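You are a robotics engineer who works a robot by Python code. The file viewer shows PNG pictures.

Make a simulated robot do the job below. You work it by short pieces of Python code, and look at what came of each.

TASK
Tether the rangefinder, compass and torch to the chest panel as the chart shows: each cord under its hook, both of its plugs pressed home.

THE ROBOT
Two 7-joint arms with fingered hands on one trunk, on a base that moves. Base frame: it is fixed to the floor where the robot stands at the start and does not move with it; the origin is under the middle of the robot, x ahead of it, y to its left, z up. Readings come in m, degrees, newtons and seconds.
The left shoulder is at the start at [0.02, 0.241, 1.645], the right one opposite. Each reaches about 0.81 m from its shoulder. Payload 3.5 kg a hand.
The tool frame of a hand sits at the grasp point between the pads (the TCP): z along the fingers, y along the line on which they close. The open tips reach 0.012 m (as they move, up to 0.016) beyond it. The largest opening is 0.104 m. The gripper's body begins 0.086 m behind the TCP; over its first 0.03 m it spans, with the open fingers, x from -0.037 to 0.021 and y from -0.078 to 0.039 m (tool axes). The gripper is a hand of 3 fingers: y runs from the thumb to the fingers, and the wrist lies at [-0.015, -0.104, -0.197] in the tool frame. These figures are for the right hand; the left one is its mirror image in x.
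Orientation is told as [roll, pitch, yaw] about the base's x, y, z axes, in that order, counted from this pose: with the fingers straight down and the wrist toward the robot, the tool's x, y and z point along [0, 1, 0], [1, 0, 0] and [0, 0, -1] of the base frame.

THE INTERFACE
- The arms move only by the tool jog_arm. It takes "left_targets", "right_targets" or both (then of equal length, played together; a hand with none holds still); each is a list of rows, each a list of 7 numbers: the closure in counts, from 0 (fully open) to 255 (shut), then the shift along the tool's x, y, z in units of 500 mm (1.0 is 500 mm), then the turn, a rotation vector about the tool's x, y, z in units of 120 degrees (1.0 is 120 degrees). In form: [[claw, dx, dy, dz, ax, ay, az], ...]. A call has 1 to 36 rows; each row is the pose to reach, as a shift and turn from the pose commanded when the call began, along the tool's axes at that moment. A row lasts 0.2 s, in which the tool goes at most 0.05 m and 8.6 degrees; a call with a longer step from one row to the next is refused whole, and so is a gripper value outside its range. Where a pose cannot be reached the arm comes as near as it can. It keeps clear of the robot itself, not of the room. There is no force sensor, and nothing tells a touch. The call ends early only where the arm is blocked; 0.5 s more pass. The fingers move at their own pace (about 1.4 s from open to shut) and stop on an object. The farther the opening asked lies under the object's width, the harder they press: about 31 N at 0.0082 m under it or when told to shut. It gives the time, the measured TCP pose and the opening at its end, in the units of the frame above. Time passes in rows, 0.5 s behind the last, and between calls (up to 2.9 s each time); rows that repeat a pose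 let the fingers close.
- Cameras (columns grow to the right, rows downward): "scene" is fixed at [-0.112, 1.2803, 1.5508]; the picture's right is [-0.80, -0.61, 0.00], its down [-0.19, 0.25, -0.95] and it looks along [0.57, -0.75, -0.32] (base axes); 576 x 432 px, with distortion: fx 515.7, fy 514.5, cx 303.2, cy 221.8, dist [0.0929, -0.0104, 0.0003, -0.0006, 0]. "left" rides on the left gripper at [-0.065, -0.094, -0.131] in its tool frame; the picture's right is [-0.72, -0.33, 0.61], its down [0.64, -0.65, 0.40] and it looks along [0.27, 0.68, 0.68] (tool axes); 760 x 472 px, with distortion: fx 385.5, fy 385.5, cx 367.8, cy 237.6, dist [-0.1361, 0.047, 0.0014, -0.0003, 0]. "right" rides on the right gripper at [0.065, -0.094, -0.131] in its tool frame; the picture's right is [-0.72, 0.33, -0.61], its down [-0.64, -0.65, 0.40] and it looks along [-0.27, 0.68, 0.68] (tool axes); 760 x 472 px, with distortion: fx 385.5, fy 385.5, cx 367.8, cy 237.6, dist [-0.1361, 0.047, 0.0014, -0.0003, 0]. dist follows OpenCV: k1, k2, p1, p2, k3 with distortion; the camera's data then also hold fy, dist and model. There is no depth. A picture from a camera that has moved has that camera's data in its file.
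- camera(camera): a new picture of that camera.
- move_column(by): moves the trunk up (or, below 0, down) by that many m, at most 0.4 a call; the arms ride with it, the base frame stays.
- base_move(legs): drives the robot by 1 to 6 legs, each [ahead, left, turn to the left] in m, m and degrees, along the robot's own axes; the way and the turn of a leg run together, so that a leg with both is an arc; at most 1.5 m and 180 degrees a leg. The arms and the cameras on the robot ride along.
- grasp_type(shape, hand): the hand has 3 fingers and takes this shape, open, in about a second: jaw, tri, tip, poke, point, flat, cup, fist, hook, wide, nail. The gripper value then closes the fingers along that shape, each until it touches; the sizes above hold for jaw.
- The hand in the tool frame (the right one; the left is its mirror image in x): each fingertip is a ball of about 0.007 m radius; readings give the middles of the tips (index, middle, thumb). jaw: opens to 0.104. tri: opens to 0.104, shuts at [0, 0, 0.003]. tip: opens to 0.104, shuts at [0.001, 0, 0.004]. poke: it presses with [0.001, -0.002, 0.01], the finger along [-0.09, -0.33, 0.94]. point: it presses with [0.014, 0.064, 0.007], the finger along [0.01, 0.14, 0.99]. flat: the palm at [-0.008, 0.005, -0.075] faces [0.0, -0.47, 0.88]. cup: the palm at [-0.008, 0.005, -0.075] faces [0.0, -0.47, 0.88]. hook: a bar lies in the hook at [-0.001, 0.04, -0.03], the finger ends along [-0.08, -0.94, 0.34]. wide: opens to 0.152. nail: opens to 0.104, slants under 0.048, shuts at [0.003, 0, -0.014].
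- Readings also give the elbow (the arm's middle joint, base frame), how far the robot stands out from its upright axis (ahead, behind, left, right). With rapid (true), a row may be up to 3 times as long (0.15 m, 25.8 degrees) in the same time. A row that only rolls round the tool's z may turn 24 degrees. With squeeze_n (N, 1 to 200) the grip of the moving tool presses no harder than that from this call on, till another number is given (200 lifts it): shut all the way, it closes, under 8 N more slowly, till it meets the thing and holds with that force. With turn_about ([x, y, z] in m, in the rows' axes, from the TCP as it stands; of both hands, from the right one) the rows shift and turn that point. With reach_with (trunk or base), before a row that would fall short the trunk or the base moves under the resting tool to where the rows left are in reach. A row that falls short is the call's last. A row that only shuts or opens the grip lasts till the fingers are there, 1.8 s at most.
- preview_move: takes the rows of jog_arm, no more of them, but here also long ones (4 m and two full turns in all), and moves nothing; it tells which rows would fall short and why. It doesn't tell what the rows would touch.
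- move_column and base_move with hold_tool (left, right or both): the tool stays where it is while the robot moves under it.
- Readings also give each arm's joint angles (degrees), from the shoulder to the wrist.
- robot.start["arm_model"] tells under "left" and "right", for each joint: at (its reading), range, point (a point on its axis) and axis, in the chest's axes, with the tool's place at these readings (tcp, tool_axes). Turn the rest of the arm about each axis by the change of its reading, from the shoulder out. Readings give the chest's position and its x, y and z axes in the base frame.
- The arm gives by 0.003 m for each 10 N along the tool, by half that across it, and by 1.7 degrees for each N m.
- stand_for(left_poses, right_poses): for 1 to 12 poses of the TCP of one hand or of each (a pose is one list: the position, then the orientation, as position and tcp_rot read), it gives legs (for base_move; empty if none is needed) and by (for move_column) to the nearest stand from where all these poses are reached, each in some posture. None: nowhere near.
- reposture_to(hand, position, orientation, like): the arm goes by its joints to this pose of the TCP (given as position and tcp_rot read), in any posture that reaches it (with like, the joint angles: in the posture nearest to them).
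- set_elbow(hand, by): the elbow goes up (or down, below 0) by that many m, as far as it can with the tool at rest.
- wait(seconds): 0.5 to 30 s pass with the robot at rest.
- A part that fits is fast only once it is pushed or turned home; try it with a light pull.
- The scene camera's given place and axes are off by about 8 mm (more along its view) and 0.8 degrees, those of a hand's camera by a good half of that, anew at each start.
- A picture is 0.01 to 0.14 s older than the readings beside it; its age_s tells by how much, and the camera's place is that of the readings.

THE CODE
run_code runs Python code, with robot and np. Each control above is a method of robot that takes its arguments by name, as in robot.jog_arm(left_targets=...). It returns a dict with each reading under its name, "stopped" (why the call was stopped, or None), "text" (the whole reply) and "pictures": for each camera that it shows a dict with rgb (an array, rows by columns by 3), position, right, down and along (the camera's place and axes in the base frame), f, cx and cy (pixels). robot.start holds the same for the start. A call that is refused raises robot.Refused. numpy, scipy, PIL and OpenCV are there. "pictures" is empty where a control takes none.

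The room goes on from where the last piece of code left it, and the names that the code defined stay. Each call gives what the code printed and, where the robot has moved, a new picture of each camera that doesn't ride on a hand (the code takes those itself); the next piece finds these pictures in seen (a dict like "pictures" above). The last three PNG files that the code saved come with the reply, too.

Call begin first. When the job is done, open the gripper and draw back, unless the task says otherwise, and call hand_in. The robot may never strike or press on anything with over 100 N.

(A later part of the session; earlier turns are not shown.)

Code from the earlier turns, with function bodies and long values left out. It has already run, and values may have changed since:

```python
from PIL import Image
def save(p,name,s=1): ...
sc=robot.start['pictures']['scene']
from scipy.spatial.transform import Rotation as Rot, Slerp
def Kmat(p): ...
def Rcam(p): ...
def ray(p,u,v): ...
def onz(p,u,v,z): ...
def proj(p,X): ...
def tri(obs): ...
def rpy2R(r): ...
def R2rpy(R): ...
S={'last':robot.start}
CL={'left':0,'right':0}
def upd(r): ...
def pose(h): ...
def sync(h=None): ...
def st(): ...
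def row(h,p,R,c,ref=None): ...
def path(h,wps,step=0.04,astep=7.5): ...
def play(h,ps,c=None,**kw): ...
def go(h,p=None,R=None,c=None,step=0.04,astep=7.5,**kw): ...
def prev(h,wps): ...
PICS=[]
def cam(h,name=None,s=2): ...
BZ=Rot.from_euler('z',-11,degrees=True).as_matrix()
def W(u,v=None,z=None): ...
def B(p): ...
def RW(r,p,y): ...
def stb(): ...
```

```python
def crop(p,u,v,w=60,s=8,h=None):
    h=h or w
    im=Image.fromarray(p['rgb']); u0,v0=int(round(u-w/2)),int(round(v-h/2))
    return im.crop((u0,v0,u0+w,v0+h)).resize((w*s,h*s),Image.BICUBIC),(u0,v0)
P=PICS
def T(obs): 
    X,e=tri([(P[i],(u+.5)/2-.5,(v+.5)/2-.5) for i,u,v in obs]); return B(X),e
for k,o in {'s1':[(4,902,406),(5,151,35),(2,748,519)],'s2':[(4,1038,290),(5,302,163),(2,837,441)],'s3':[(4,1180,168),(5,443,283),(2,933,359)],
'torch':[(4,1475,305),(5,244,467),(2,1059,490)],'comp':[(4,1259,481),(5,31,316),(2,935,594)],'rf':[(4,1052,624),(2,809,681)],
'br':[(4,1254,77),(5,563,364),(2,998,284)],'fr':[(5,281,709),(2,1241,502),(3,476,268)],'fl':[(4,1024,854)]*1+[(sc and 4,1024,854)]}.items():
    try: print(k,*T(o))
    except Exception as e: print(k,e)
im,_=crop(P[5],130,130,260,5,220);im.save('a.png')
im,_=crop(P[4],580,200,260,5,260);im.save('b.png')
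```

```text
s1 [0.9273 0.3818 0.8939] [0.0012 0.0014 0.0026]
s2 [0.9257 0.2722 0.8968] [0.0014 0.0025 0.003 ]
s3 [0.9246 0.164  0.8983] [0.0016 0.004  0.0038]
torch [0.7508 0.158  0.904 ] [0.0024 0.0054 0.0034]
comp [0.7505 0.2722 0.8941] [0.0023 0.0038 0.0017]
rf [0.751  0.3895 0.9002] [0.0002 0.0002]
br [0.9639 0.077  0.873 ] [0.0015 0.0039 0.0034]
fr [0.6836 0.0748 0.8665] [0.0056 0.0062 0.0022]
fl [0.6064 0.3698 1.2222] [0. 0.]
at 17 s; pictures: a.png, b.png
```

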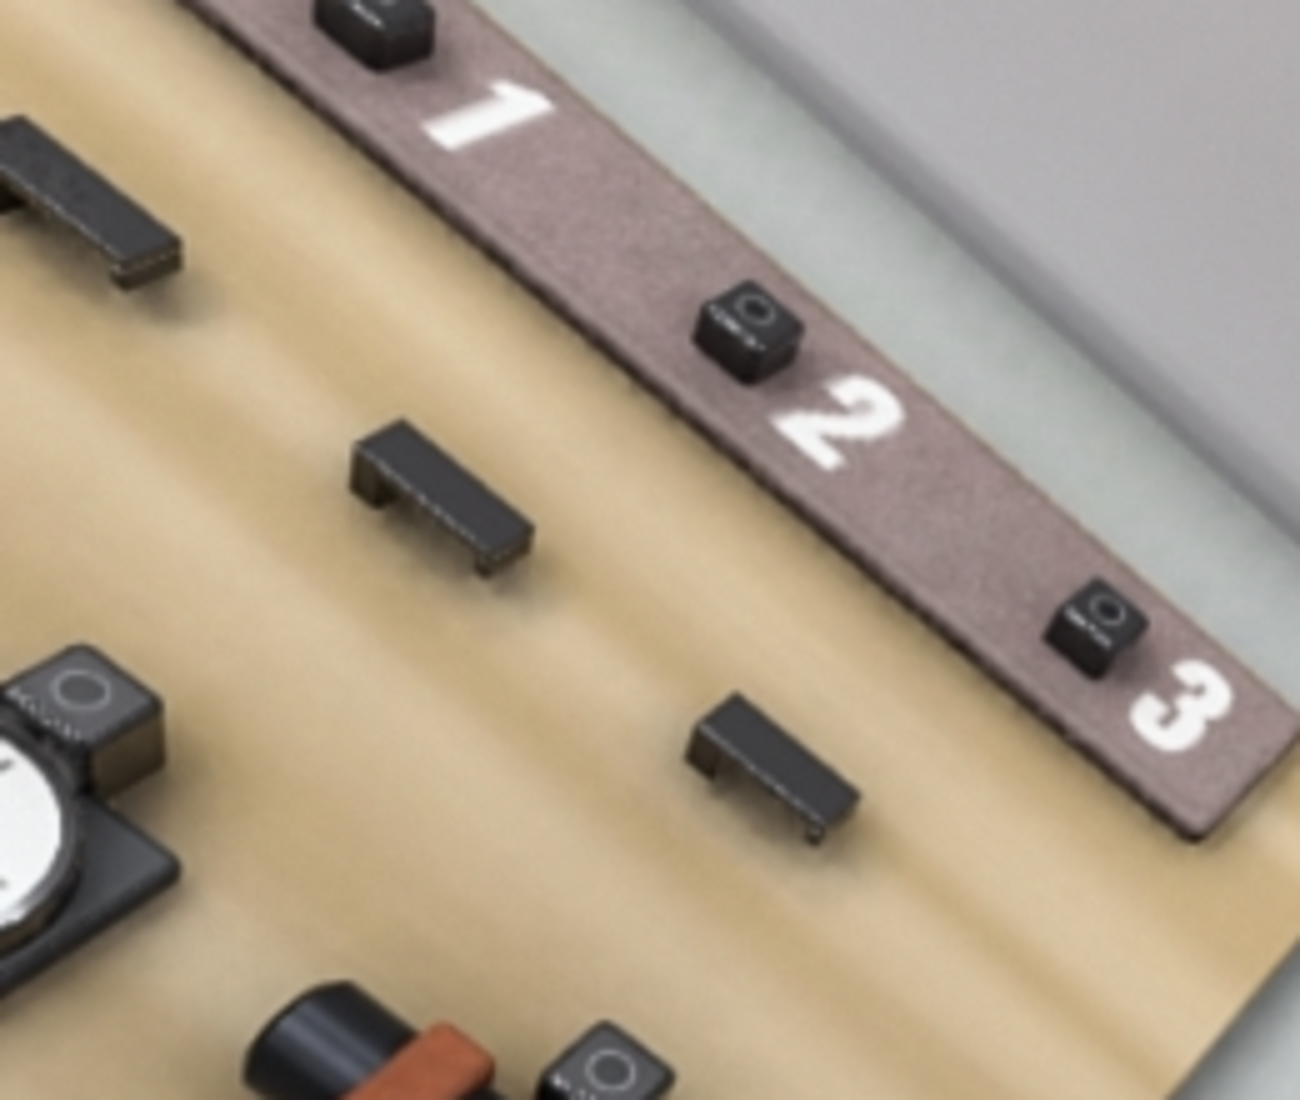

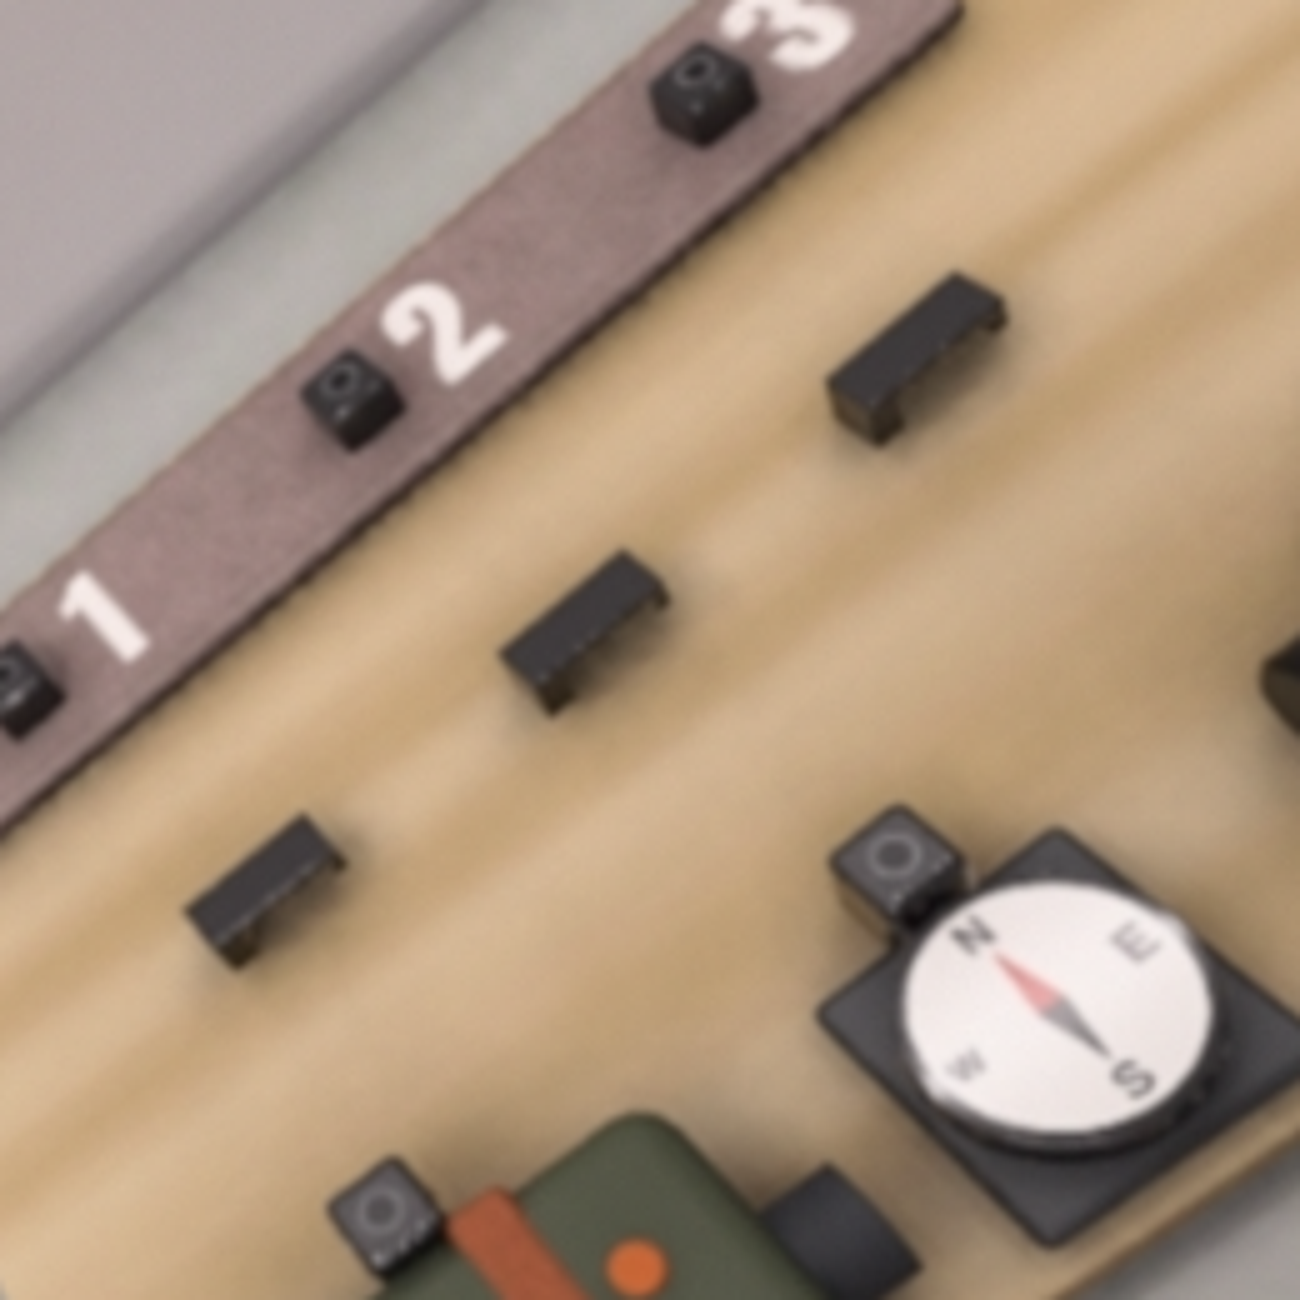

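```python
from scipy.optimize import least_squares
AM=robot.start['arm_model']
def fk(h,q,full=False):
    m=AM[h];R=np.eye(3);t=np.zeros(3);pts=[]
    for i in range(7):
        a=np.array(m['axis'][i]);a=a/np.linalg.norm(a);p=np.array(m['point'][i])
        pts.append(R@p+t)
        Ri=Rot.from_rotvec(a*np.radians(q[i]-m['at'][i])).as_matrix()
        t=R@(p-Ri@p)+t;R=R@Ri
    o=(R@np.array(m['tcp'])+t,R@np.array(m['tool_axes']).T)
    return o+(np.array(pts),) if full else o
def chest():
    r=S['last'];return np.array(r['chest position']),np.array(r['chest axes']).T
def ik(h,p,R,q0=None,ch=None,reg=2e-4,mar=3):
    cp,cR=ch or chest(); pt=cR.T@(p-cp);Rt=cR.T@R
    rg=np.array(AM[h]['range']);q0=np.array(S['last'][h+'_joint angles'] if q0 is None else q0,float)
    q0=np.clip(q0,rg[:,0]+mar+.1,rg[:,1]-mar-.1)
    def f(q):
        a,b=fk(h,q);return np.r_[(a-pt)*10,Rot.from_matrix(b.T@Rt).as_rotvec()*2,reg*(q-q0)]
    s=least_squares(f,q0,bounds=(rg[:,0]+mar,rg[:,1]-mar),max_nfev=60)
    e=f(s.x);pts=fk(h,s.x,True)[2]@cR.T+cp
    return s.x,np.linalg.norm(e[:3])/10,np.degrees(np.linalg.norm(e[3:6])/2),pts
for h in ['left','right']:
    cp,cR=chest();a,b=fk(h,S['last'][h+'_joint angles']);print(cR@a+cp-pose(h)[0])
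go('left',W(0.66,0.50,1.15),RW(0,0,0))
go('right',W(0.74,0.12,1.04),RW(0,0,0),c=215)
stb()
a=cam('left','l.png');b=cam('right','r.png')
print(S['last']['right_fingertips'])
```

```text
[-0.0001  0.0003 -0.0014]
[-0.0002 -0.0011  0.0014]
left B [0.661  0.5002 1.1472] [0.  0.  0.1] gap 0.1035 jaw q [69.2, 50.8, -43.4, 109.8, 55.1, -93.8, 42.3] elb [0.379 0.684 1.207]
right B [0.7399 0.1186 1.039 ] [-0.2  0.1 -0. ] gap 0.0253 jaw q [58.8, 12.0, -41.2, 84.5, 20.3, -90.4, 38.3] elb [ 0.443 -0.061  1.12 ]
t 19.2 base [0.1377 0.2225] 0.2 chest [0.1649 0.2223 1.2804] [0.9791, -0.1886, -0.0757] [-0.374, 0.381] [0.658, 0.24, 0.539, 0.358]
pic 6 left
pic 7 right
[[0.0065, 0.0176, 0.0039], [-0.0111, 0.0176, 0.0037], [0.0001, -0.0222, 0.0031]]
at 19 s; pictures: scene, l.png, r.png
```

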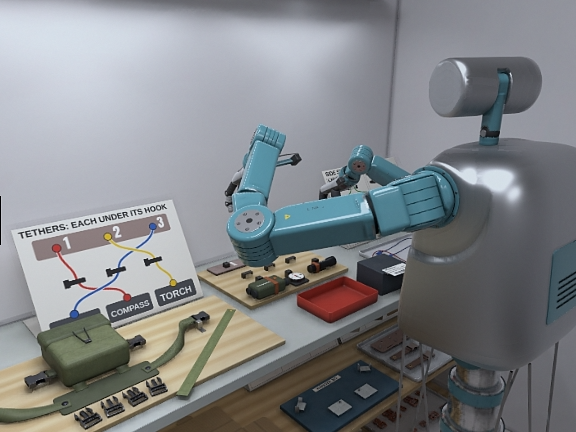

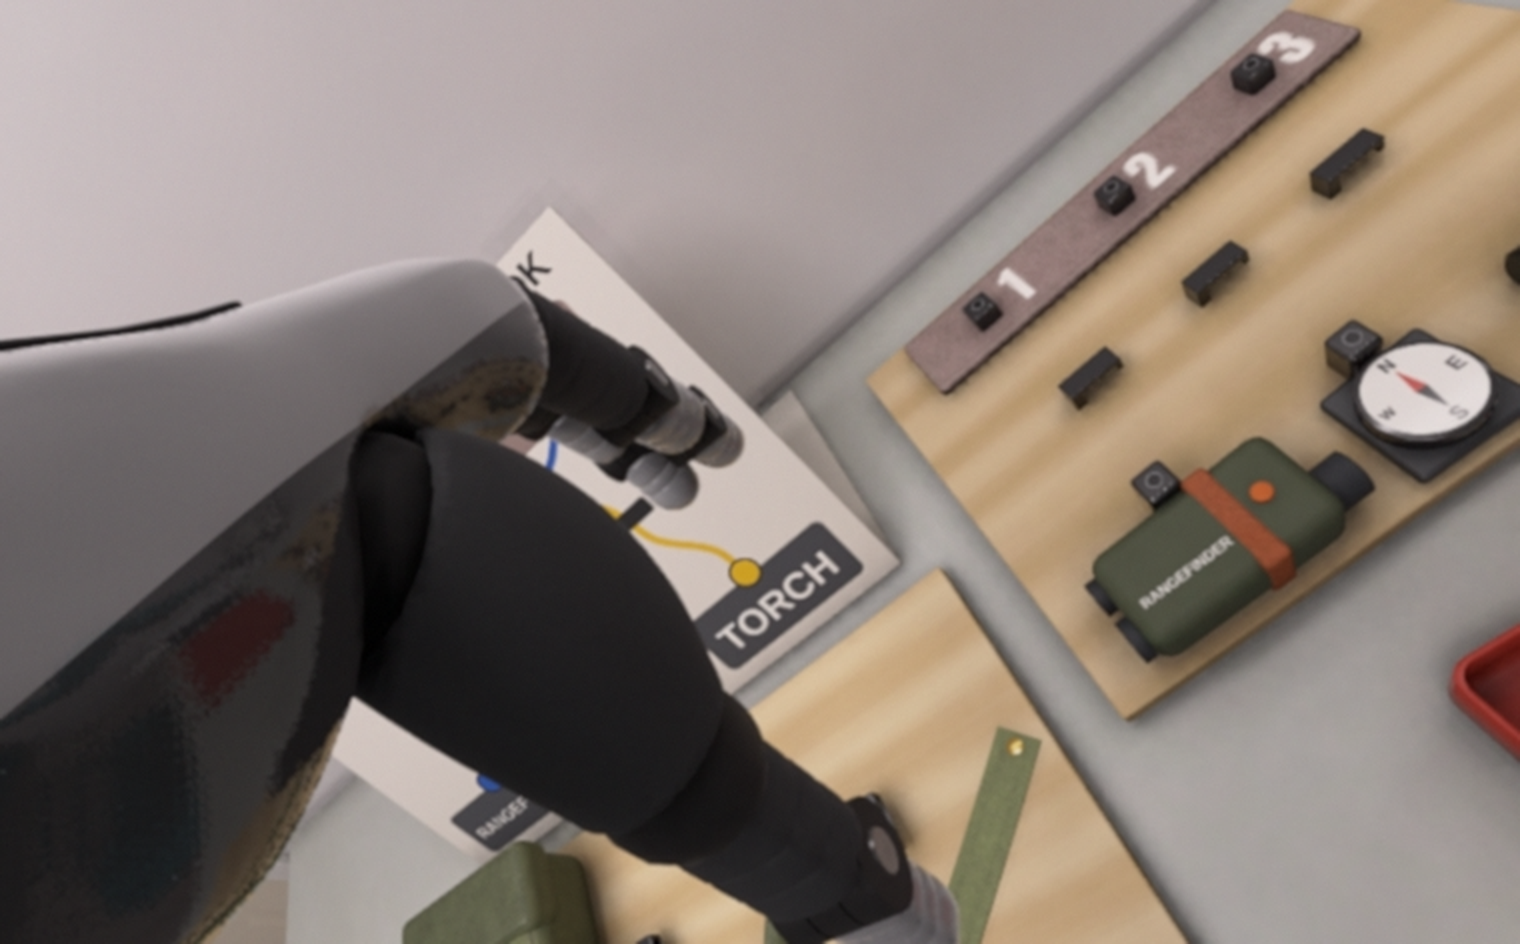

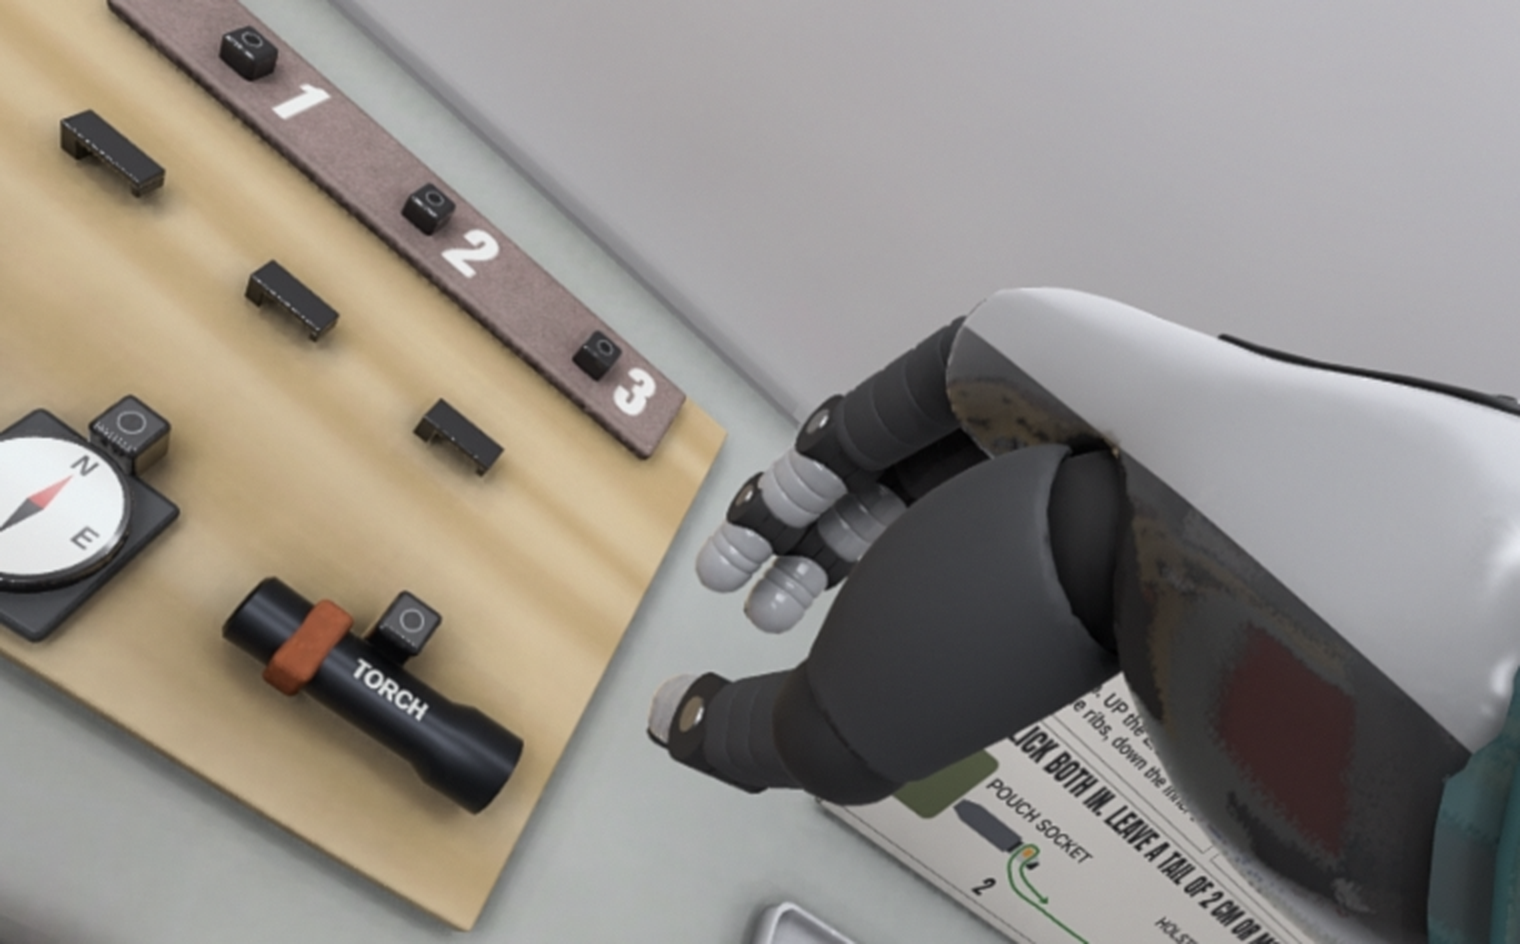

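```python
def camtool(p):
    tp,tR=p['tcp']; return tR.T@(p['position']-tp), tR.T@Rcam(p)
CT={'left':camtool(P[6]),'right':camtool(P[7])}
print(CT)
def lookpose(h,X,R,dist,px):
    p0=P[6] if h=='left' else P[7]
    x=np.array([(px[0]-p0['cx'])/p0['f'],(px[1]-p0['cy'])/p0['f'],1]);x/=np.linalg.norm(x)
    return X-R@(CT[h][0]+CT[h][1]@x*dist)
Xc=W(0.84,0.27,0.89)
views=[]
for rp,d,px in [((0,20,0),0.30,(230,200)),((30,10,20),0.28,(230,200)),((-25,0,30),0.28,(230,200)),((0,0,50),0.27,(230,200)),((0,-20,10),0.24,(200,260)),((40,-10,50),0.26,(230,200)),((-30,-20,-10),0.25,(200,220))]:
    R=RW(*rp);p=lookpose('right',Xc,R,d,px);q,e,ea,pts=ik('right',p,R)
    print(rp,B(p),'cam',B(p+R@CT['right'][0]),round(e,4),round(ea,1),q.round(),'elb',B(pts[3]).round(2))
    views.append((p,R))
```

```text
{'left': (array([-0.0642, -0.0934, -0.1317]), array([[-0.7196,  0.6396,  0.2702],
       [-0.3239, -0.6534,  0.6842],
       [ 0.6142,  0.4049,  0.6774]])), 'right': (array([ 0.0648, -0.0935, -0.1315]), array([[-0.7194, -0.6415, -0.2663],
       [ 0.3271, -0.6511,  0.6849],
       [-0.6128,  0.4056,  0.6782]]))}
(0, 20, 0) [0.7985 0.1901 1.022 ] cam [0.7556 0.255  1.1775] 0.0148 4.5 [ 87. -14. -54.  11.  44. -70.  25.] elb [0.47 0.08 1.26]
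(30, 10, 20) [0.8193 0.1399 0.9437] cam [0.7599 0.1081 1.1039] 0.0199 5.6 [ 74.  -1. -27.  11.  60. -55. -13.] elb [ 0.48 -0.    1.2 ]
(-25, 0, 30) [0.7933 0.2063 1.0083] cam [0.6552 0.2585 1.1   ] 0.0 0.0 [ 69.  -4. -56.  54.  16. -70.  11.] elb [0.46 0.03 1.16]
(0, 0, 50) [0.8574 0.1688 0.9757] cam [0.7476 0.1388 1.1072] 0.0268 7.0 [ 79.  -6. -43.  11.  65. -48. -46.] elb [0.48 0.03 1.22]
(0, -20, 10) [0.8081 0.1964 0.9605] cam [0.666  0.2372 1.0521] 0.0 0.0 [ 54.   4. -49.  65.   3. -50.  42.] elb [ 0.43 -0.02  1.1 ]
(40, -10, 50) [0.8846 0.1527 0.8888] cam [0.8362 0.0408 1.0128] 0.0946 25.7 [ 68.   2. -29.  11.  89. -50. -56.] elb [ 0.47 -0.01  1.17]
(-30, -20, -10) [0.7625 0.2523 0.9815] cam [0.6697 0.3924 1.026 ] 0.0167 5.3 [ 73. -20. -90.  38.   9. -85.  72.] elb [0.44 0.11 1.18]
at 19 s; pictures: none, as the robot has not moved
```

```python
R=RW(0,0,-80);p=W(0.52,0.50,1.05)
print(ik('left',p,R)[:3])
go('left',p,R,c=215);stb()
a=cam('left','l.png')
```

```text
(array([ 31.642 ,  60.3912, -17.1812, 114.4297,  96.968 , -85.6549, -43.7895]), np.float64(1.3291750601152825e-05), np.float64(0.005993499529797856))
left B [0.5191 0.4989 1.0481] [ -0.1   0.  -80.2] gap 0.0167 jaw q [42.4, 69.9, -35.1, 114.5, 103.6, -74.2, -45.9] elb [0.276 0.742 1.2  ]
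right B [0.7405 0.1199 1.039 ] [-0.1  0.   0.1] gap 0.016 jaw q [58.9, 12.0, -41.2, 84.3, 20.3, -90.2, 38.3] elb [ 0.443 -0.059  1.124]
t 21.9 base [0.1377 0.2226] 0.2 chest [0.1652 0.2224 1.2804] [0.9791, -0.1886, -0.076] [-0.374, 0.381] [0.657, 0.24, 0.592, 0.357]
pic 8 left
at 22 s; pictures: scene, l.png
```

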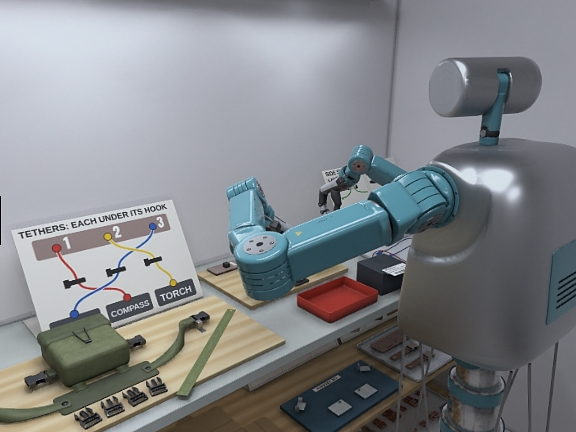

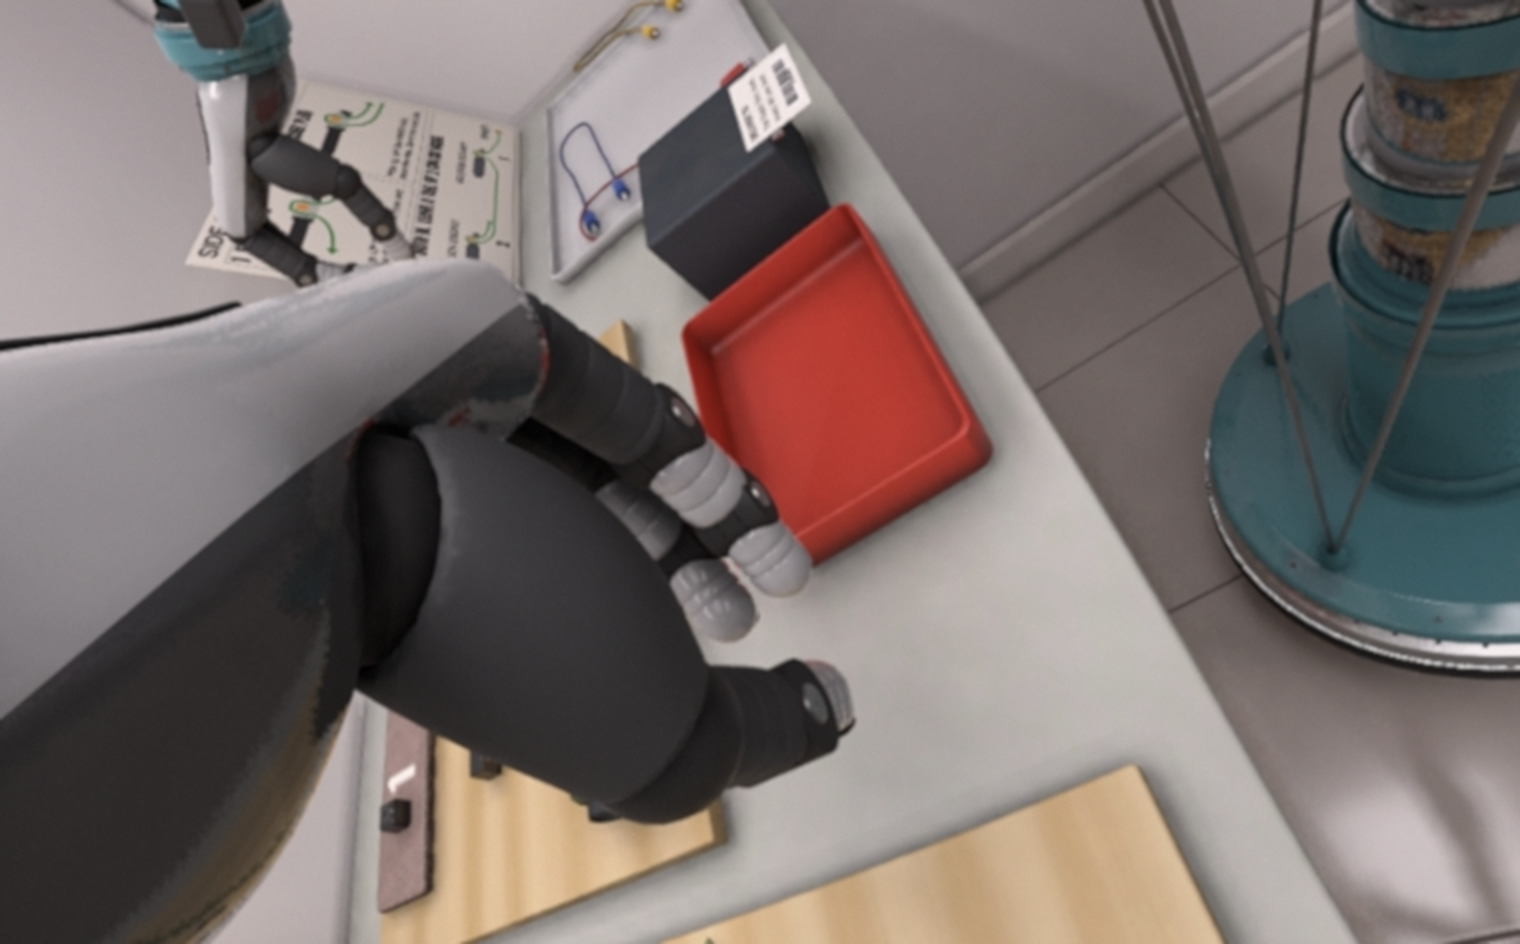

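```python
print('shelf1 tray',T([(1,212,632),(3,350,700)]))
print('shelf2 tray',T([(1,187,697),(3,293,745)]))
print('shelf1 black',T([(1,160,668),(3,258,726)]))
print('shelf1 blue',T([(1,178,577),(3,306,655)]))
print('shelf2 tray r',T([(1,392,903),(3,520,893)]))
def Z(i,u,v,z): return B(onz(P[i],(u+.5)/2-.5,(v+.5)/2-.5,z))
for uv in [(770,0),(980,305),(1170,610),(1350,940)]: print('edge',Z(8,*uv,0.86))
for z in [0.1,0.15,0.2,0.25]: print(z,Z(8,1336,553,z),Z(8,1277,352,z),Z(8,1212,470,z))
for uv in [(960,275),(1345,10)]: print('wall base',Z(8,*uv,0.08))
for uv in [(980,305),(1350,50)]: print('wall floor',Z(8,*uv,0.0))
print('redtray',T([(8,848,205),(3,165,330)]),T([(8,683,330),(3,332,205),(2,1188,658)]),Z(8,992,452,0.89))
print('box',T([(8,640,158),(3,526,352),(1,365,224)]),T([(8,648,248),(3,388,222),(2,1261,608)]))
print('chart2 top',T([(8,187,264),(3,916,65),(1,868,22)]),T([(3,679,315),(1,598,266),(5,621,664)]))
print('chart1',T([(6,898,562),(4,819,668)]),tri([(P[6],549/2,207/2),(sc,516/3,600/3)])[0]@BZ)
print('backwall',Z(5,270,0,0.86),Z(5,740,440,0.86),Z(6,1210,0,0.86),Z(6,780,385,0.86))
```

```text
shelf1 tray (array([ 0.4956, -0.0783,  0.4665]), array([0.0002, 0.0002]))
shelf2 tray (array([ 0.4973, -0.0793,  0.1384]), array([0.0002, 0.0002]))
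shelf1 black (array([ 0.4981, -0.0278,  0.1234]), array([0.0027, 0.0027]))
shelf1 blue (array([ 0.5072, -0.0161,  0.4642]), array([0.0001, 0.0001]))
shelf2 tray r (array([ 0.4868, -0.4479,  0.1835]), array([0.0011, 0.0011]))
edge [ 0.4455 -0.2138  0.86  ]
edge [0.4468 0.2836 0.86  ]
edge [0.4472 0.4746 0.86  ]
edge [0.4514 0.5917 0.86  ]
0.1 [0.2597 0.2505 0.1   ] [ 0.154  -0.0321  0.1   ] [0.3186 0.0745 0.1   ]
0.15 [0.268  0.2658 0.15  ] [ 0.1673 -0.0036  0.15  ] [0.3243 0.098  0.15  ]
0.2 [0.2764 0.2812 0.2   ] [0.1806 0.0248 0.2   ] [0.3299 0.1215 0.2   ]
0.25 [0.2848 0.2965 0.25  ] [0.1938 0.0532 0.25  ] [0.3355 0.145  0.25  ]
wall base [ 0.4624 -0.5397  0.08  ]
wall base [-0.3037 -0.5349  0.08  ]
wall floor [ 0.4638 -0.519   0.    ]
wall floor [-0.3035 -0.5276  0.    ]
redtray (array([0.4797, 0.1603, 0.8757]), array([0.0001, 0.0001])) (array([0.617 , 0.1648, 0.884 ]), array([0.0023, 0.0036, 0.004 ])) [0.4756 0.3882 0.89  ]
box (array([0.5974, 0.0037, 0.9255]), array([0.0038, 0.0022, 0.002 ])) (array([0.6041, 0.1192, 0.9242]), array([0.0024, 0.003 , 0.0042]))
chart2 top (array([ 0.9656, -0.0665,  1.1183]), array([0.0023, 0.0015, 0.0021])) (array([ 0.8252, -0.0687,  0.8517]), array([0.0008, 0.0015, 0.0008]))
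chart1 (array([0.8376, 0.531 , 0.8536]), array([0.0002, 0.0002])) [1.0157 0.5356 1.1126]
backwall [1.0585 0.4111 0.86  ] [ 1.0473 -0.0673  0.86  ] [1.0341 0.1043 0.86  ] [1.0356 0.5334 0.86  ]
at 22 s; pictures: none, as the robot has not moved
```

```python
go('left',W(0.58,0.48,1.12),RW(0,0,-20))
go('right',W(0.66,0.10,1.10),RW(0,0,0))
r=upd(robot.base_move(legs=[[0.055,0,0]]));sync();stb()
def chest_at(u,v,yaw,z):
    tilt=max(0,(1.44-z))*27; du=max(0,(1.44-z))*0.168
    Rz=BZ@Rot.from_euler('z',yaw,degrees=True).as_matrix()
    return W(u,v,0)+Rz@np.array([du,0,z]),Rz@Rot.from_euler('y',tilt,degrees=True).as_matrix()
SK={'s1':(0.926,0.382,0.895),'s2':(0.926,0.272,0.895),'s3':(0.926,0.164,0.895),'rf':(0.751,0.39,0.9),'co':(0.751,0.272,0.895),'to':(0.751,0.158,0.9)}
def scan(h,p,rolls,yaws,ch,q0=None):
    for ro in rolls:
        s=''
        for y in yaws:
            q,e,ea,pts=ik(h,p,RW(ro,0,y),q0=q0 if q0 is not None else [60,20,-50,70,20,-50,30],ch=ch)
            s+=f' {y}:'+('ok(%d,%d,%d,%d)'%(q[3],q[4],q[5],q[6]) if e<0.001 and ea<0.5 else '%.0fmm'%(e*1000))
        print(h,ro,s)
ch=chest_at(0.195,0.36,0,1.22)
for k in ['s3','s1','to']:
    print(k);scan('right',W(np.array(SK[k])+[0,0,0.03]),[-45,45],[-90,-60,-30,0,30,60,90],ch)
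```

```text
left B [0.6364 0.4792 1.1176] [  0.2   0.1 -20. ] gap 0.0167 jaw q [56.9, 62.6, -37.3, 126.8, 66.4, -83.4, 32.4] elb [0.375 0.725 1.201]
right B [0.7172 0.0991 1.0994] [0.1 0.2 0.3] gap 0.016 jaw q [57.1, 18.2, -37.6, 108.9, 25.3, -109.0, 43.3] elb [ 0.486 -0.094  1.12 ]
t 26.2 base [0.1929 0.2232] 0.1 chest [0.2209 0.2229 1.2804] [0.979, -0.1886, -0.077] [-0.374, 0.38] [0.578, 0.24, 0.576, 0.387]
s3
right -45  -90:113mm -60:86mm -30:52mm 0:15mm 30:ok(50,11,-54,6) 60:ok(60,43,-33,-30) 90:ok(38,84,-50,-114)
right 45  -90:ok(36,-16,-76,141) -60:ok(64,-12,-58,102) -30:ok(57,32,-42,57) 0:10mm 30:51mm 60:88mm 90:120mm
s1
right -45  -90:144mm -60:125mm -30:96mm 0:62mm 30:27mm 60:ok(22,25,-31,-23) 90:2mm
right 45  -90:43mm -60:4mm -30:ok(39,3,-38,83) 0:13mm 30:52mm 60:90mm 90:124mm
to
right -45  -90:37mm -60:11mm -30:ok(59,37,-111,64) 0:ok(90,0,-107,32) 30:ok(109,4,-85,18) 60:ok(114,19,-53,0) 90:ok(104,72,-33,-66)
right 45  -90:ok(102,-42,-99,119) -60:ok(115,-21,-74,85) -30:ok(112,22,-62,67) 0:ok(93,70,-51,29) 30:ok(60,82,-83,-13) 60:13mm 90:44mm
at 26 s; pictures: scene
```

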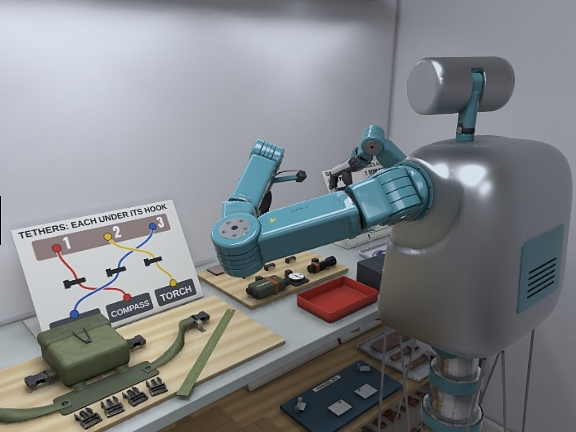

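```python
r=upd(robot.grasp_type(shape='tip',hand='right'));CL['right']=0;print(r['right_fingertips'],r['right_finger_gap'])
r=upd(robot.grasp_type(shape='tip',hand='left'));CL['left']=0
def grip(h,c,n=3,**kw):
    CL[h]=c
    r=upd(robot.jog_arm(**{h+'_targets':[[float(c),0,0,0,0,0,0]]*n},**kw)); print(h,'gap',r[h+'_finger_gap'],r[h+'_fingertips']); return r
grip('right',190);grip('left',190)
go('left',W(0.55,0.58,1.15),RW(0,0,-30))
r=upd(robot.move_column(by=-0.04,hold_tool='both'));sync();stb()
b=cam('right','r.png')
Xc=W(0.84,0.24,0.89)
views=[]
for rp,d,px in [((0,15,0),0.31,(230,200)),((25,0,-10),0.30,(230,200)),((-25,0,30),0.28,(230,200)),((0,0,45),0.29,(230,200)),((0,-20,10),0.26,(200,260)),((-45,0,50),0.25,(280,240)),((-30,-10,0),0.27,(200,220))]:
    R=RW(*rp);p=lookpose('right',Xc,R,d,px);q,e,ea,pts=ik('right',p,R)
    print(rp,B(p),'cam',B(p+R@CT['right'][0]),round(e,4),round(ea,1),q.round(),'elb',B(pts[3]).round(2))
    views.append((p,R))
```

```text
[[0.0003, 0.0582, 0.0014], [-0.0086, -0.0046, -0.0421], [-0.0004, -0.0589, 0.0024]] 0.1019
right gap 0.0255 [[-0.0003, 0.02, 0.004], [-0.0092, -0.0044, -0.0477], [-0.0002, -0.0211, 0.0028]]
left gap 0.0244 [[0.0004, 0.0201, 0.0038], [0.0094, -0.0045, -0.0466], [0.0006, -0.0208, 0.0029]]
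left B [0.5472 0.5817 1.1513] [  0.3  -0.2 -29.9] gap 0.0258 tip q [51.7, 107.7, -29.9, 128.9, 111.0, -58.3, -1.3] elb [0.207 0.755 1.313]
right B [0.7145 0.0994 1.0994] [0.1 0.1 0.3] gap 0.0258 tip q [63.0, 16.9, -35.8, 110.2, 27.9, -115.0, 43.6] elb [ 0.504 -0.089  1.101]
t 34.9 base [0.1931 0.2231] 0.1 chest [0.2282 0.2227 1.2423] [0.977, -0.1881, -0.1005] [-0.334, 0.42] [0.567, 0.24, 0.604, 0.38]
pic 9 right
(0, 15, 0) [0.7835 0.1596 1.0272] cam [0.7272 0.2245 1.1783] 0.0 0.0 [  70.    2.  -40.   69.   28. -101.   37.] elb [ 0.53 -0.01  1.13]
(25, 0, -10) [0.7365 0.1376 0.9558] cam [0.645  0.157  1.1023] 0.0 0.0 [ 36.  17. -31. 107.  19. -81.  56.] elb [ 0.42 -0.09  1.  ]
(-25, 0, 30) [0.7933 0.1763 1.0083] cam [0.6552 0.2285 1.1   ] 0.0 0.0 [ 67.   8. -58.  85.  19. -87.  17.] elb [ 0.52 -0.04  1.11]
(0, 0, 45) [0.8408 0.1286 0.9918] cam [0.7288 0.1083 1.1232] 0.0 0.0 [ 67.   9. -32.  58.  47. -75. -21.] elb [ 0.52 -0.05  1.12]
(0, -20, 10) [0.7936 0.1637 0.974 ] cam [0.6516 0.2045 1.0656] 0.0 0.0 [ 49.  17. -49.  98.   6. -70.  44.] elb [ 0.46 -0.09  1.04]
(-45, 0, 50) [0.7891 0.2119 0.9659] cam [0.6226 0.2295 1.013 ] 0.0 0.0 [ 65.  10. -73.  88.   8. -74.   9.] elb [ 0.51 -0.04  1.09]
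(-30, -10, 0) [0.7707 0.2164 1.0062] cam [0.6645 0.3383 1.0701] 0.0 0.0 [  70.   -8.  -69.   70.    0. -104.   48.] elb [0.52 0.05 1.12]
at 35 s; pictures: scene, r.png
```

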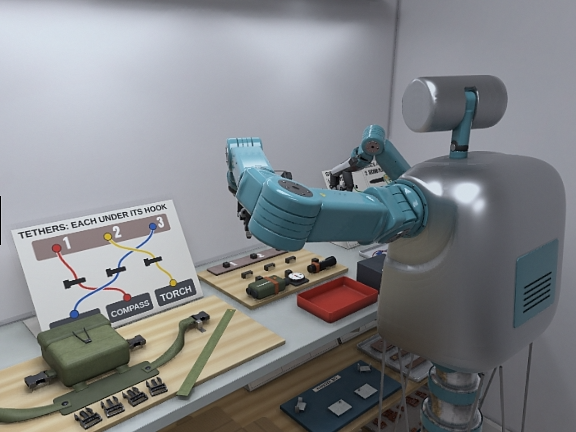

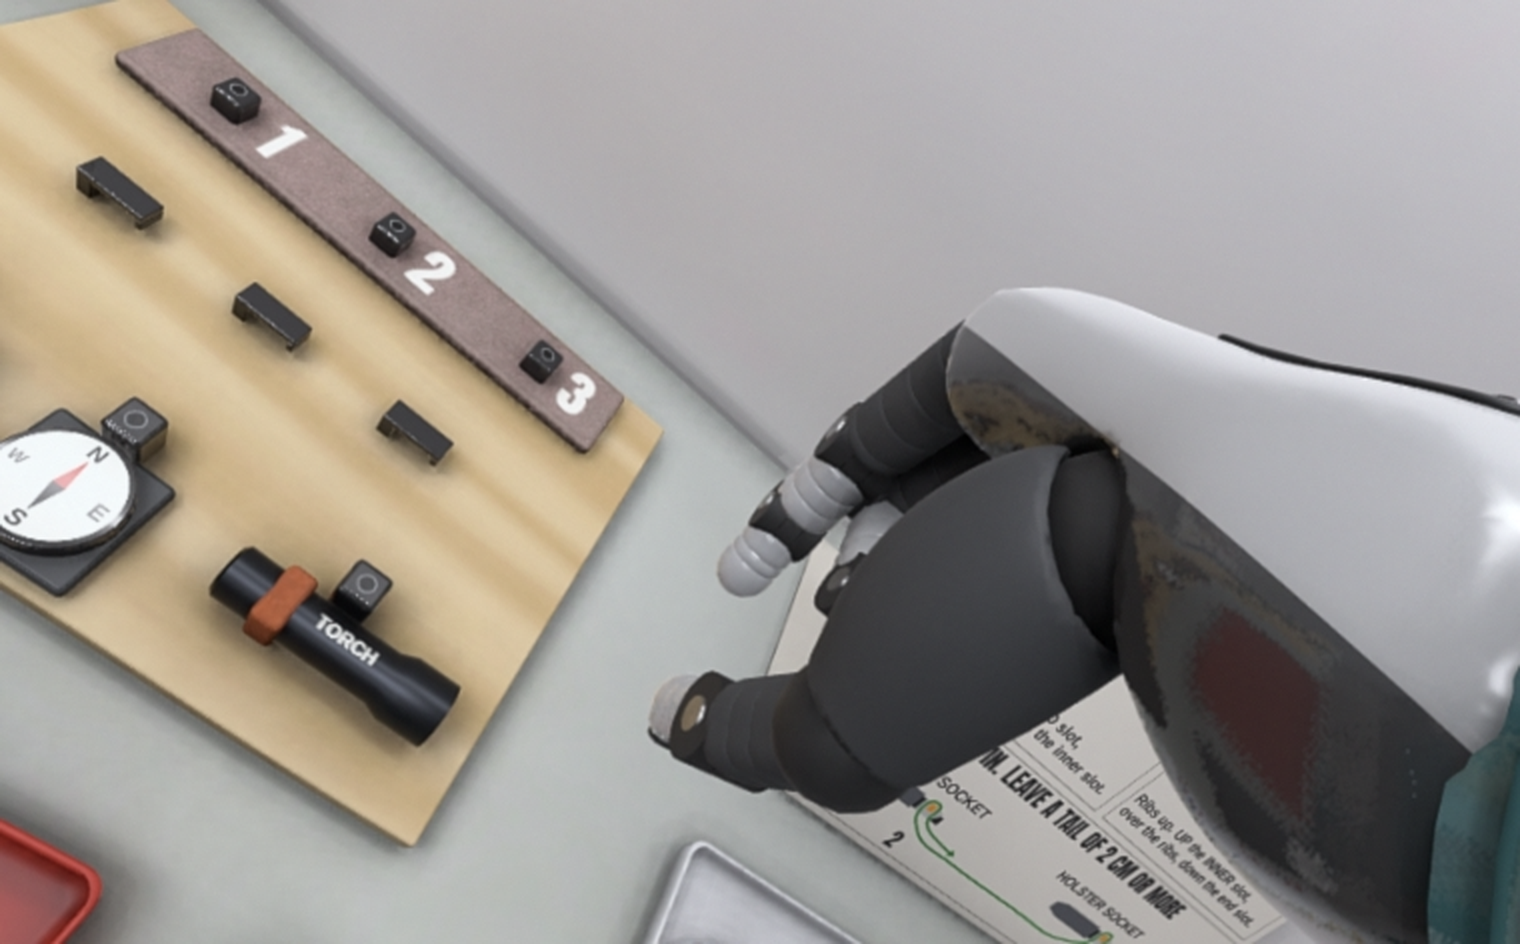

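```python
views[1]=(views[1][0]+W(0.03,0,0.04),views[1][1])
ims=[]
for i in [0,1,3,4,2,5,6]:
    p,R=views[i]; ok=go('right',p,R); 
    r=upd(robot.wait(seconds=0.5))
    print(B(pose('right')[0]-p),B(r['right_elbow']).round(2),r['right_joint angles'])
    ims.append(cam('right')['rgb'])
    if not ok: break
def sheet(ims,name,n=2,s=1):
    ims=[np.array(i) for i in ims]
    while len(ims)%n: ims.append(np.zeros_like(ims[0]))
    save(np.vstack([np.hstack(ims[i:i+n]) for i in range(0,len(ims),n)]),name,s)
sheet(ims,'a.png')
```

```text
[-0.0003 -0.0021  0.0006] [ 0.54 -0.04  1.15] [76.5, 7.9, -52.8, 69.0, 40.9, -97.2, 44.1]
pic 10 right
[ 0.0014 -0.0022 -0.0017] [ 0.47 -0.12  1.06] [52.3, 24.5, -43.0, 101.6, 30.3, -78.9, 66.4]
pic 11 right
[-0.0004 -0.0021  0.0005] [ 0.53 -0.08  1.14] [73.6, 16.2, -52.0, 58.7, 63.4, -67.2, -14.3]
pic 12 right
[ 0.0001 -0.0018 -0.0003] [ 0.47 -0.1   1.05] [52.9, 20.2, -54.7, 98.0, 8.6, -69.4, 49.3]
pic 13 right
[-0.0001 -0.0006  0.0005] [ 0.53 -0.05  1.12] [70.8, 10.6, -63.2, 84.8, 23.6, -85.8, 21.0]
pic 14 right
[ 0.0007 -0.0004 -0.0004] [ 0.52 -0.05  1.11] [68.4, 10.6, -78.1, 87.8, 10.7, -74.0, 13.1]
pic 15 right
[ 0.0008 -0.0035 -0.0014] [0.53 0.05 1.13] [73.8, -6.9, -74.2, 69.9, 7.0, -104.3, 52.0]
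pic 16 right
at 49 s; pictures: scene, a.png
```

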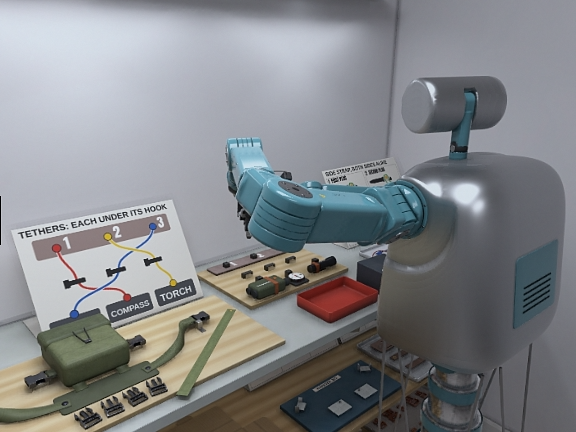

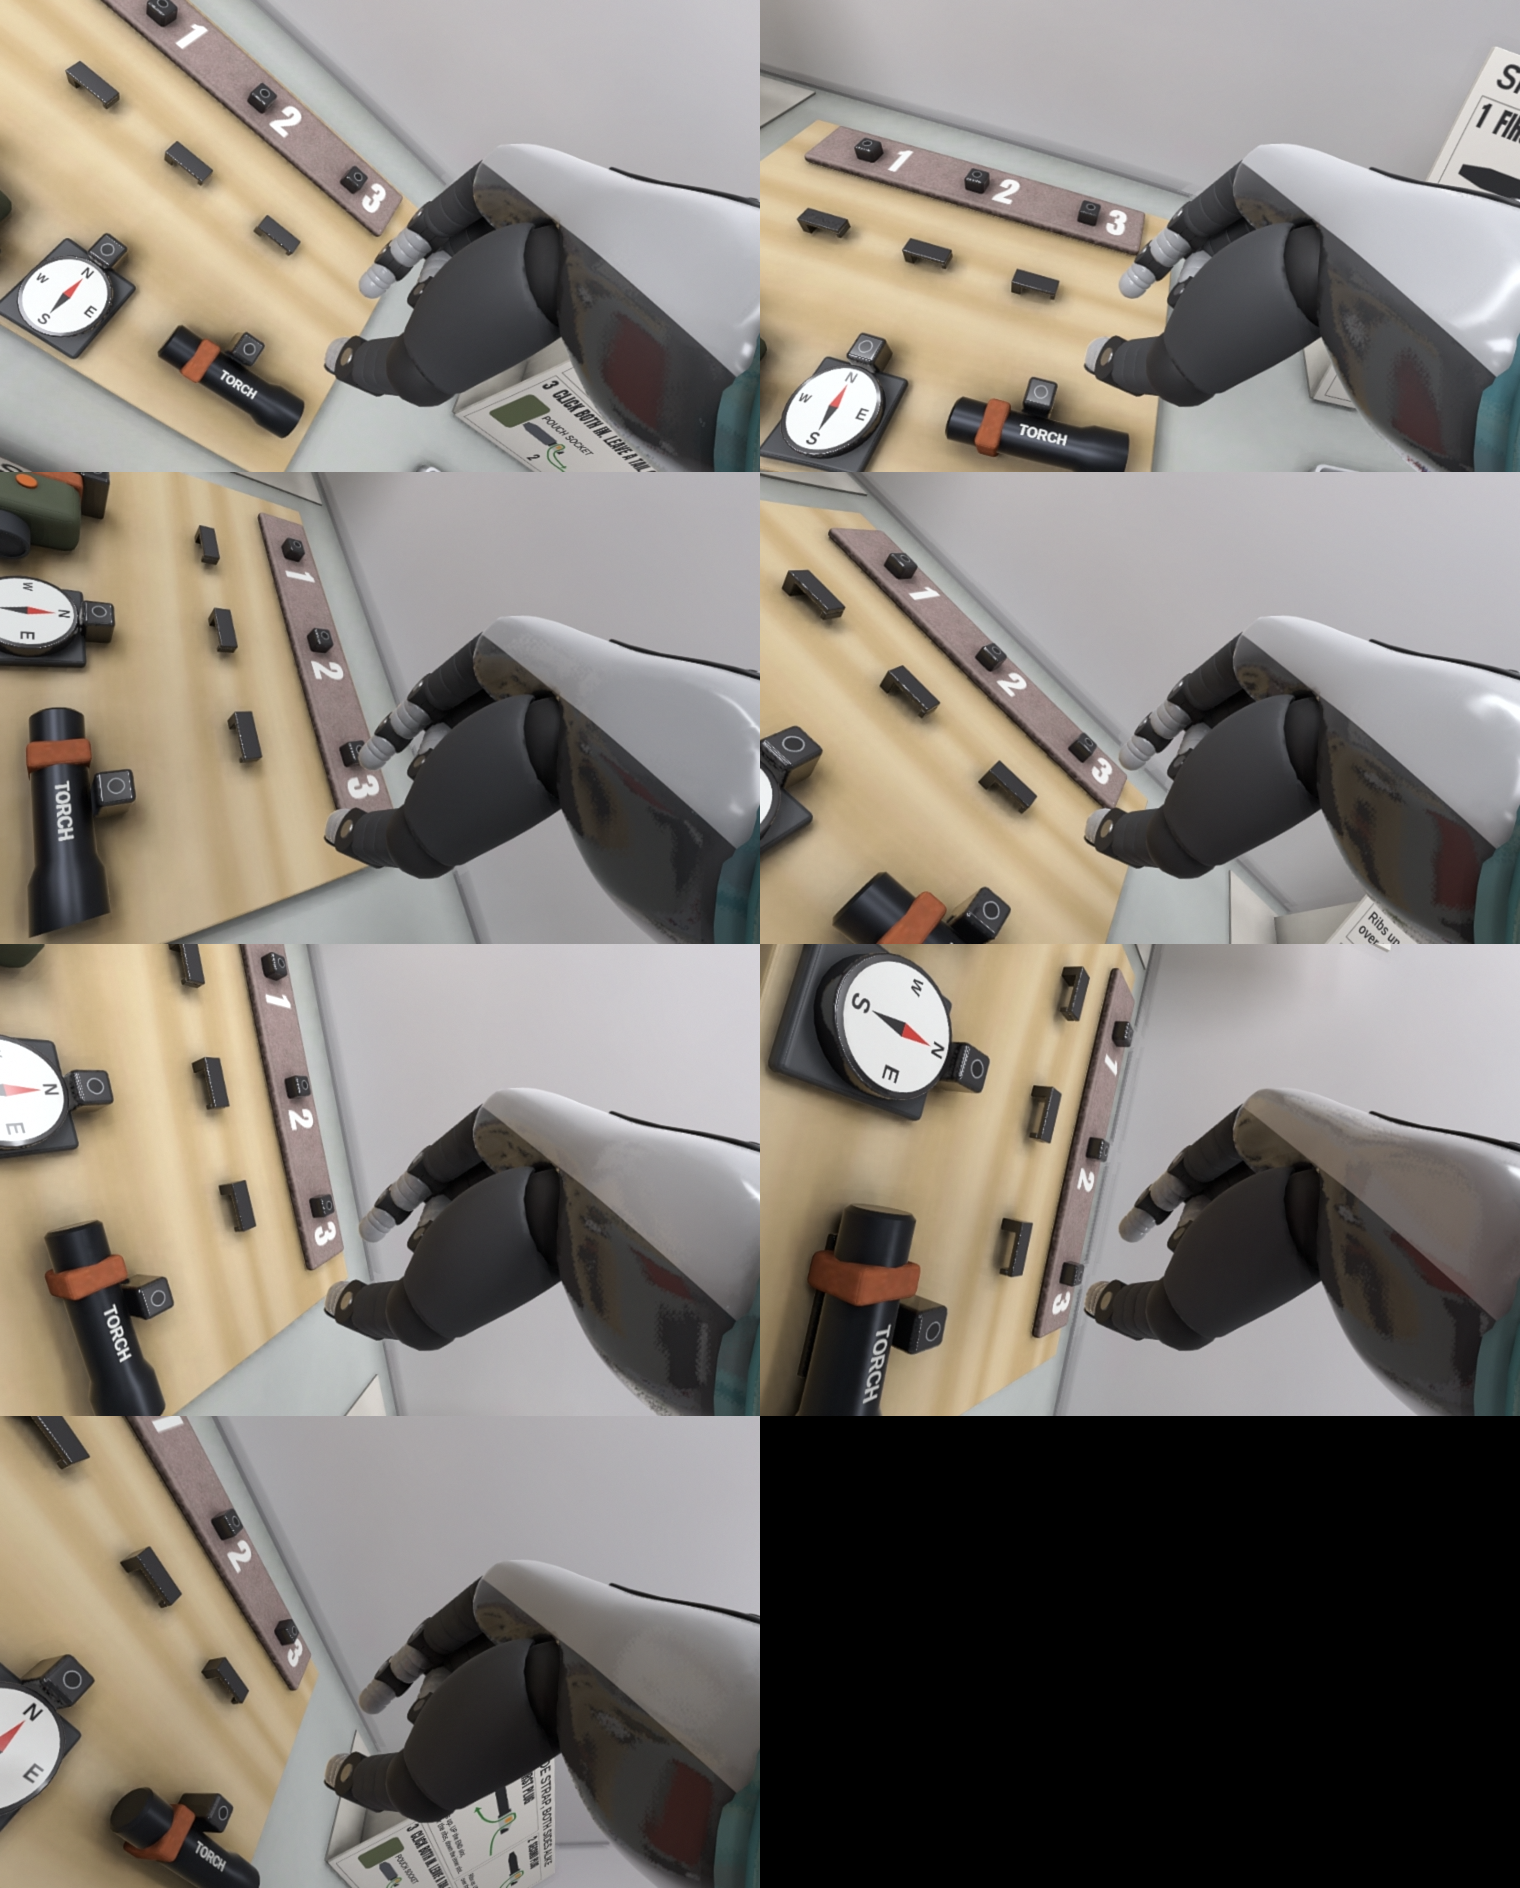

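```python
go('right',W(0.66,0.0,1.10),RW(0,0,20))
Xc=W(0.84,0.32,0.89)
views=[]
for rp,d,px in [((0,15,0),0.32,(230,200)),((25,0,-10),0.33,(230,200)),((0,0,45),0.30,(230,200)),((0,-20,10),0.27,(200,260)),((-25,0,30),0.28,(230,200)),((-45,0,50),0.26,(280,240)),((-20,-5,10),0.27,(200,220))]:
    R=RW(-rp[0],rp[1],-rp[2]);p=lookpose('left',Xc,R,d,(735-px[0],px[1]));q,e,ea,pts=ik('left',p,R)
    print(rp,B(p),'cam',B(p+R@CT['left'][0]),round(e,4),round(ea,1),q.round(),'elb',B(pts[3]).round(2))
    views.append((p,R))
```

```text
(0, 15, 0) [0.7793 0.3987 1.0361] cam [0.7231 0.3345 1.1875] 0.0 0.0 [ 83.  29. -66.  79.  60. -89.  43.] elb [0.52 0.59 1.19]
(25, 0, -10) [0.7169 0.4285 0.9775] cam [0.6253 0.4097 1.124 ] 0.0 0.0 [ 44.  51. -41. 114.  44. -66.  66.] elb [0.39 0.68 1.09]
(0, 0, 45) [0.8352 0.4349 0.9994] cam [0.7237 0.4555 1.1311] 0.0 0.0 [ 77.  32. -60.  61.  81. -65. -24.] elb [0.51 0.6  1.17]
(0, -20, 10) [0.7858 0.396  0.9803] cam [0.6439 0.3558 1.0721] 0.0 0.0 [ 48.  37. -46. 106.  20. -63.  43.] elb [0.43 0.63 1.06]
(-25, 0, 30) [0.7922 0.3826 1.0071] cam [0.6543 0.3307 1.0993] 0.0 0.0 [ 73.  31. -66.  96.  34. -79.  20.] elb [0.5  0.59 1.14]
(-45, 0, 50) [0.7795 0.3481 0.9692] cam [0.6133 0.3307 1.0169] 0.0 0.0 [ 61.  30. -69. 104.  13. -71.   5.] elb [0.48 0.59 1.09]
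(-20, -5, 10) [0.7897 0.3732 1.0047] cam [0.671  0.2871 1.098 ] 0.0 0.0 [ 73.  26. -68.  95.  26. -88.  42.] elb [0.51 0.57 1.14]
at 51 s; pictures: scene
```

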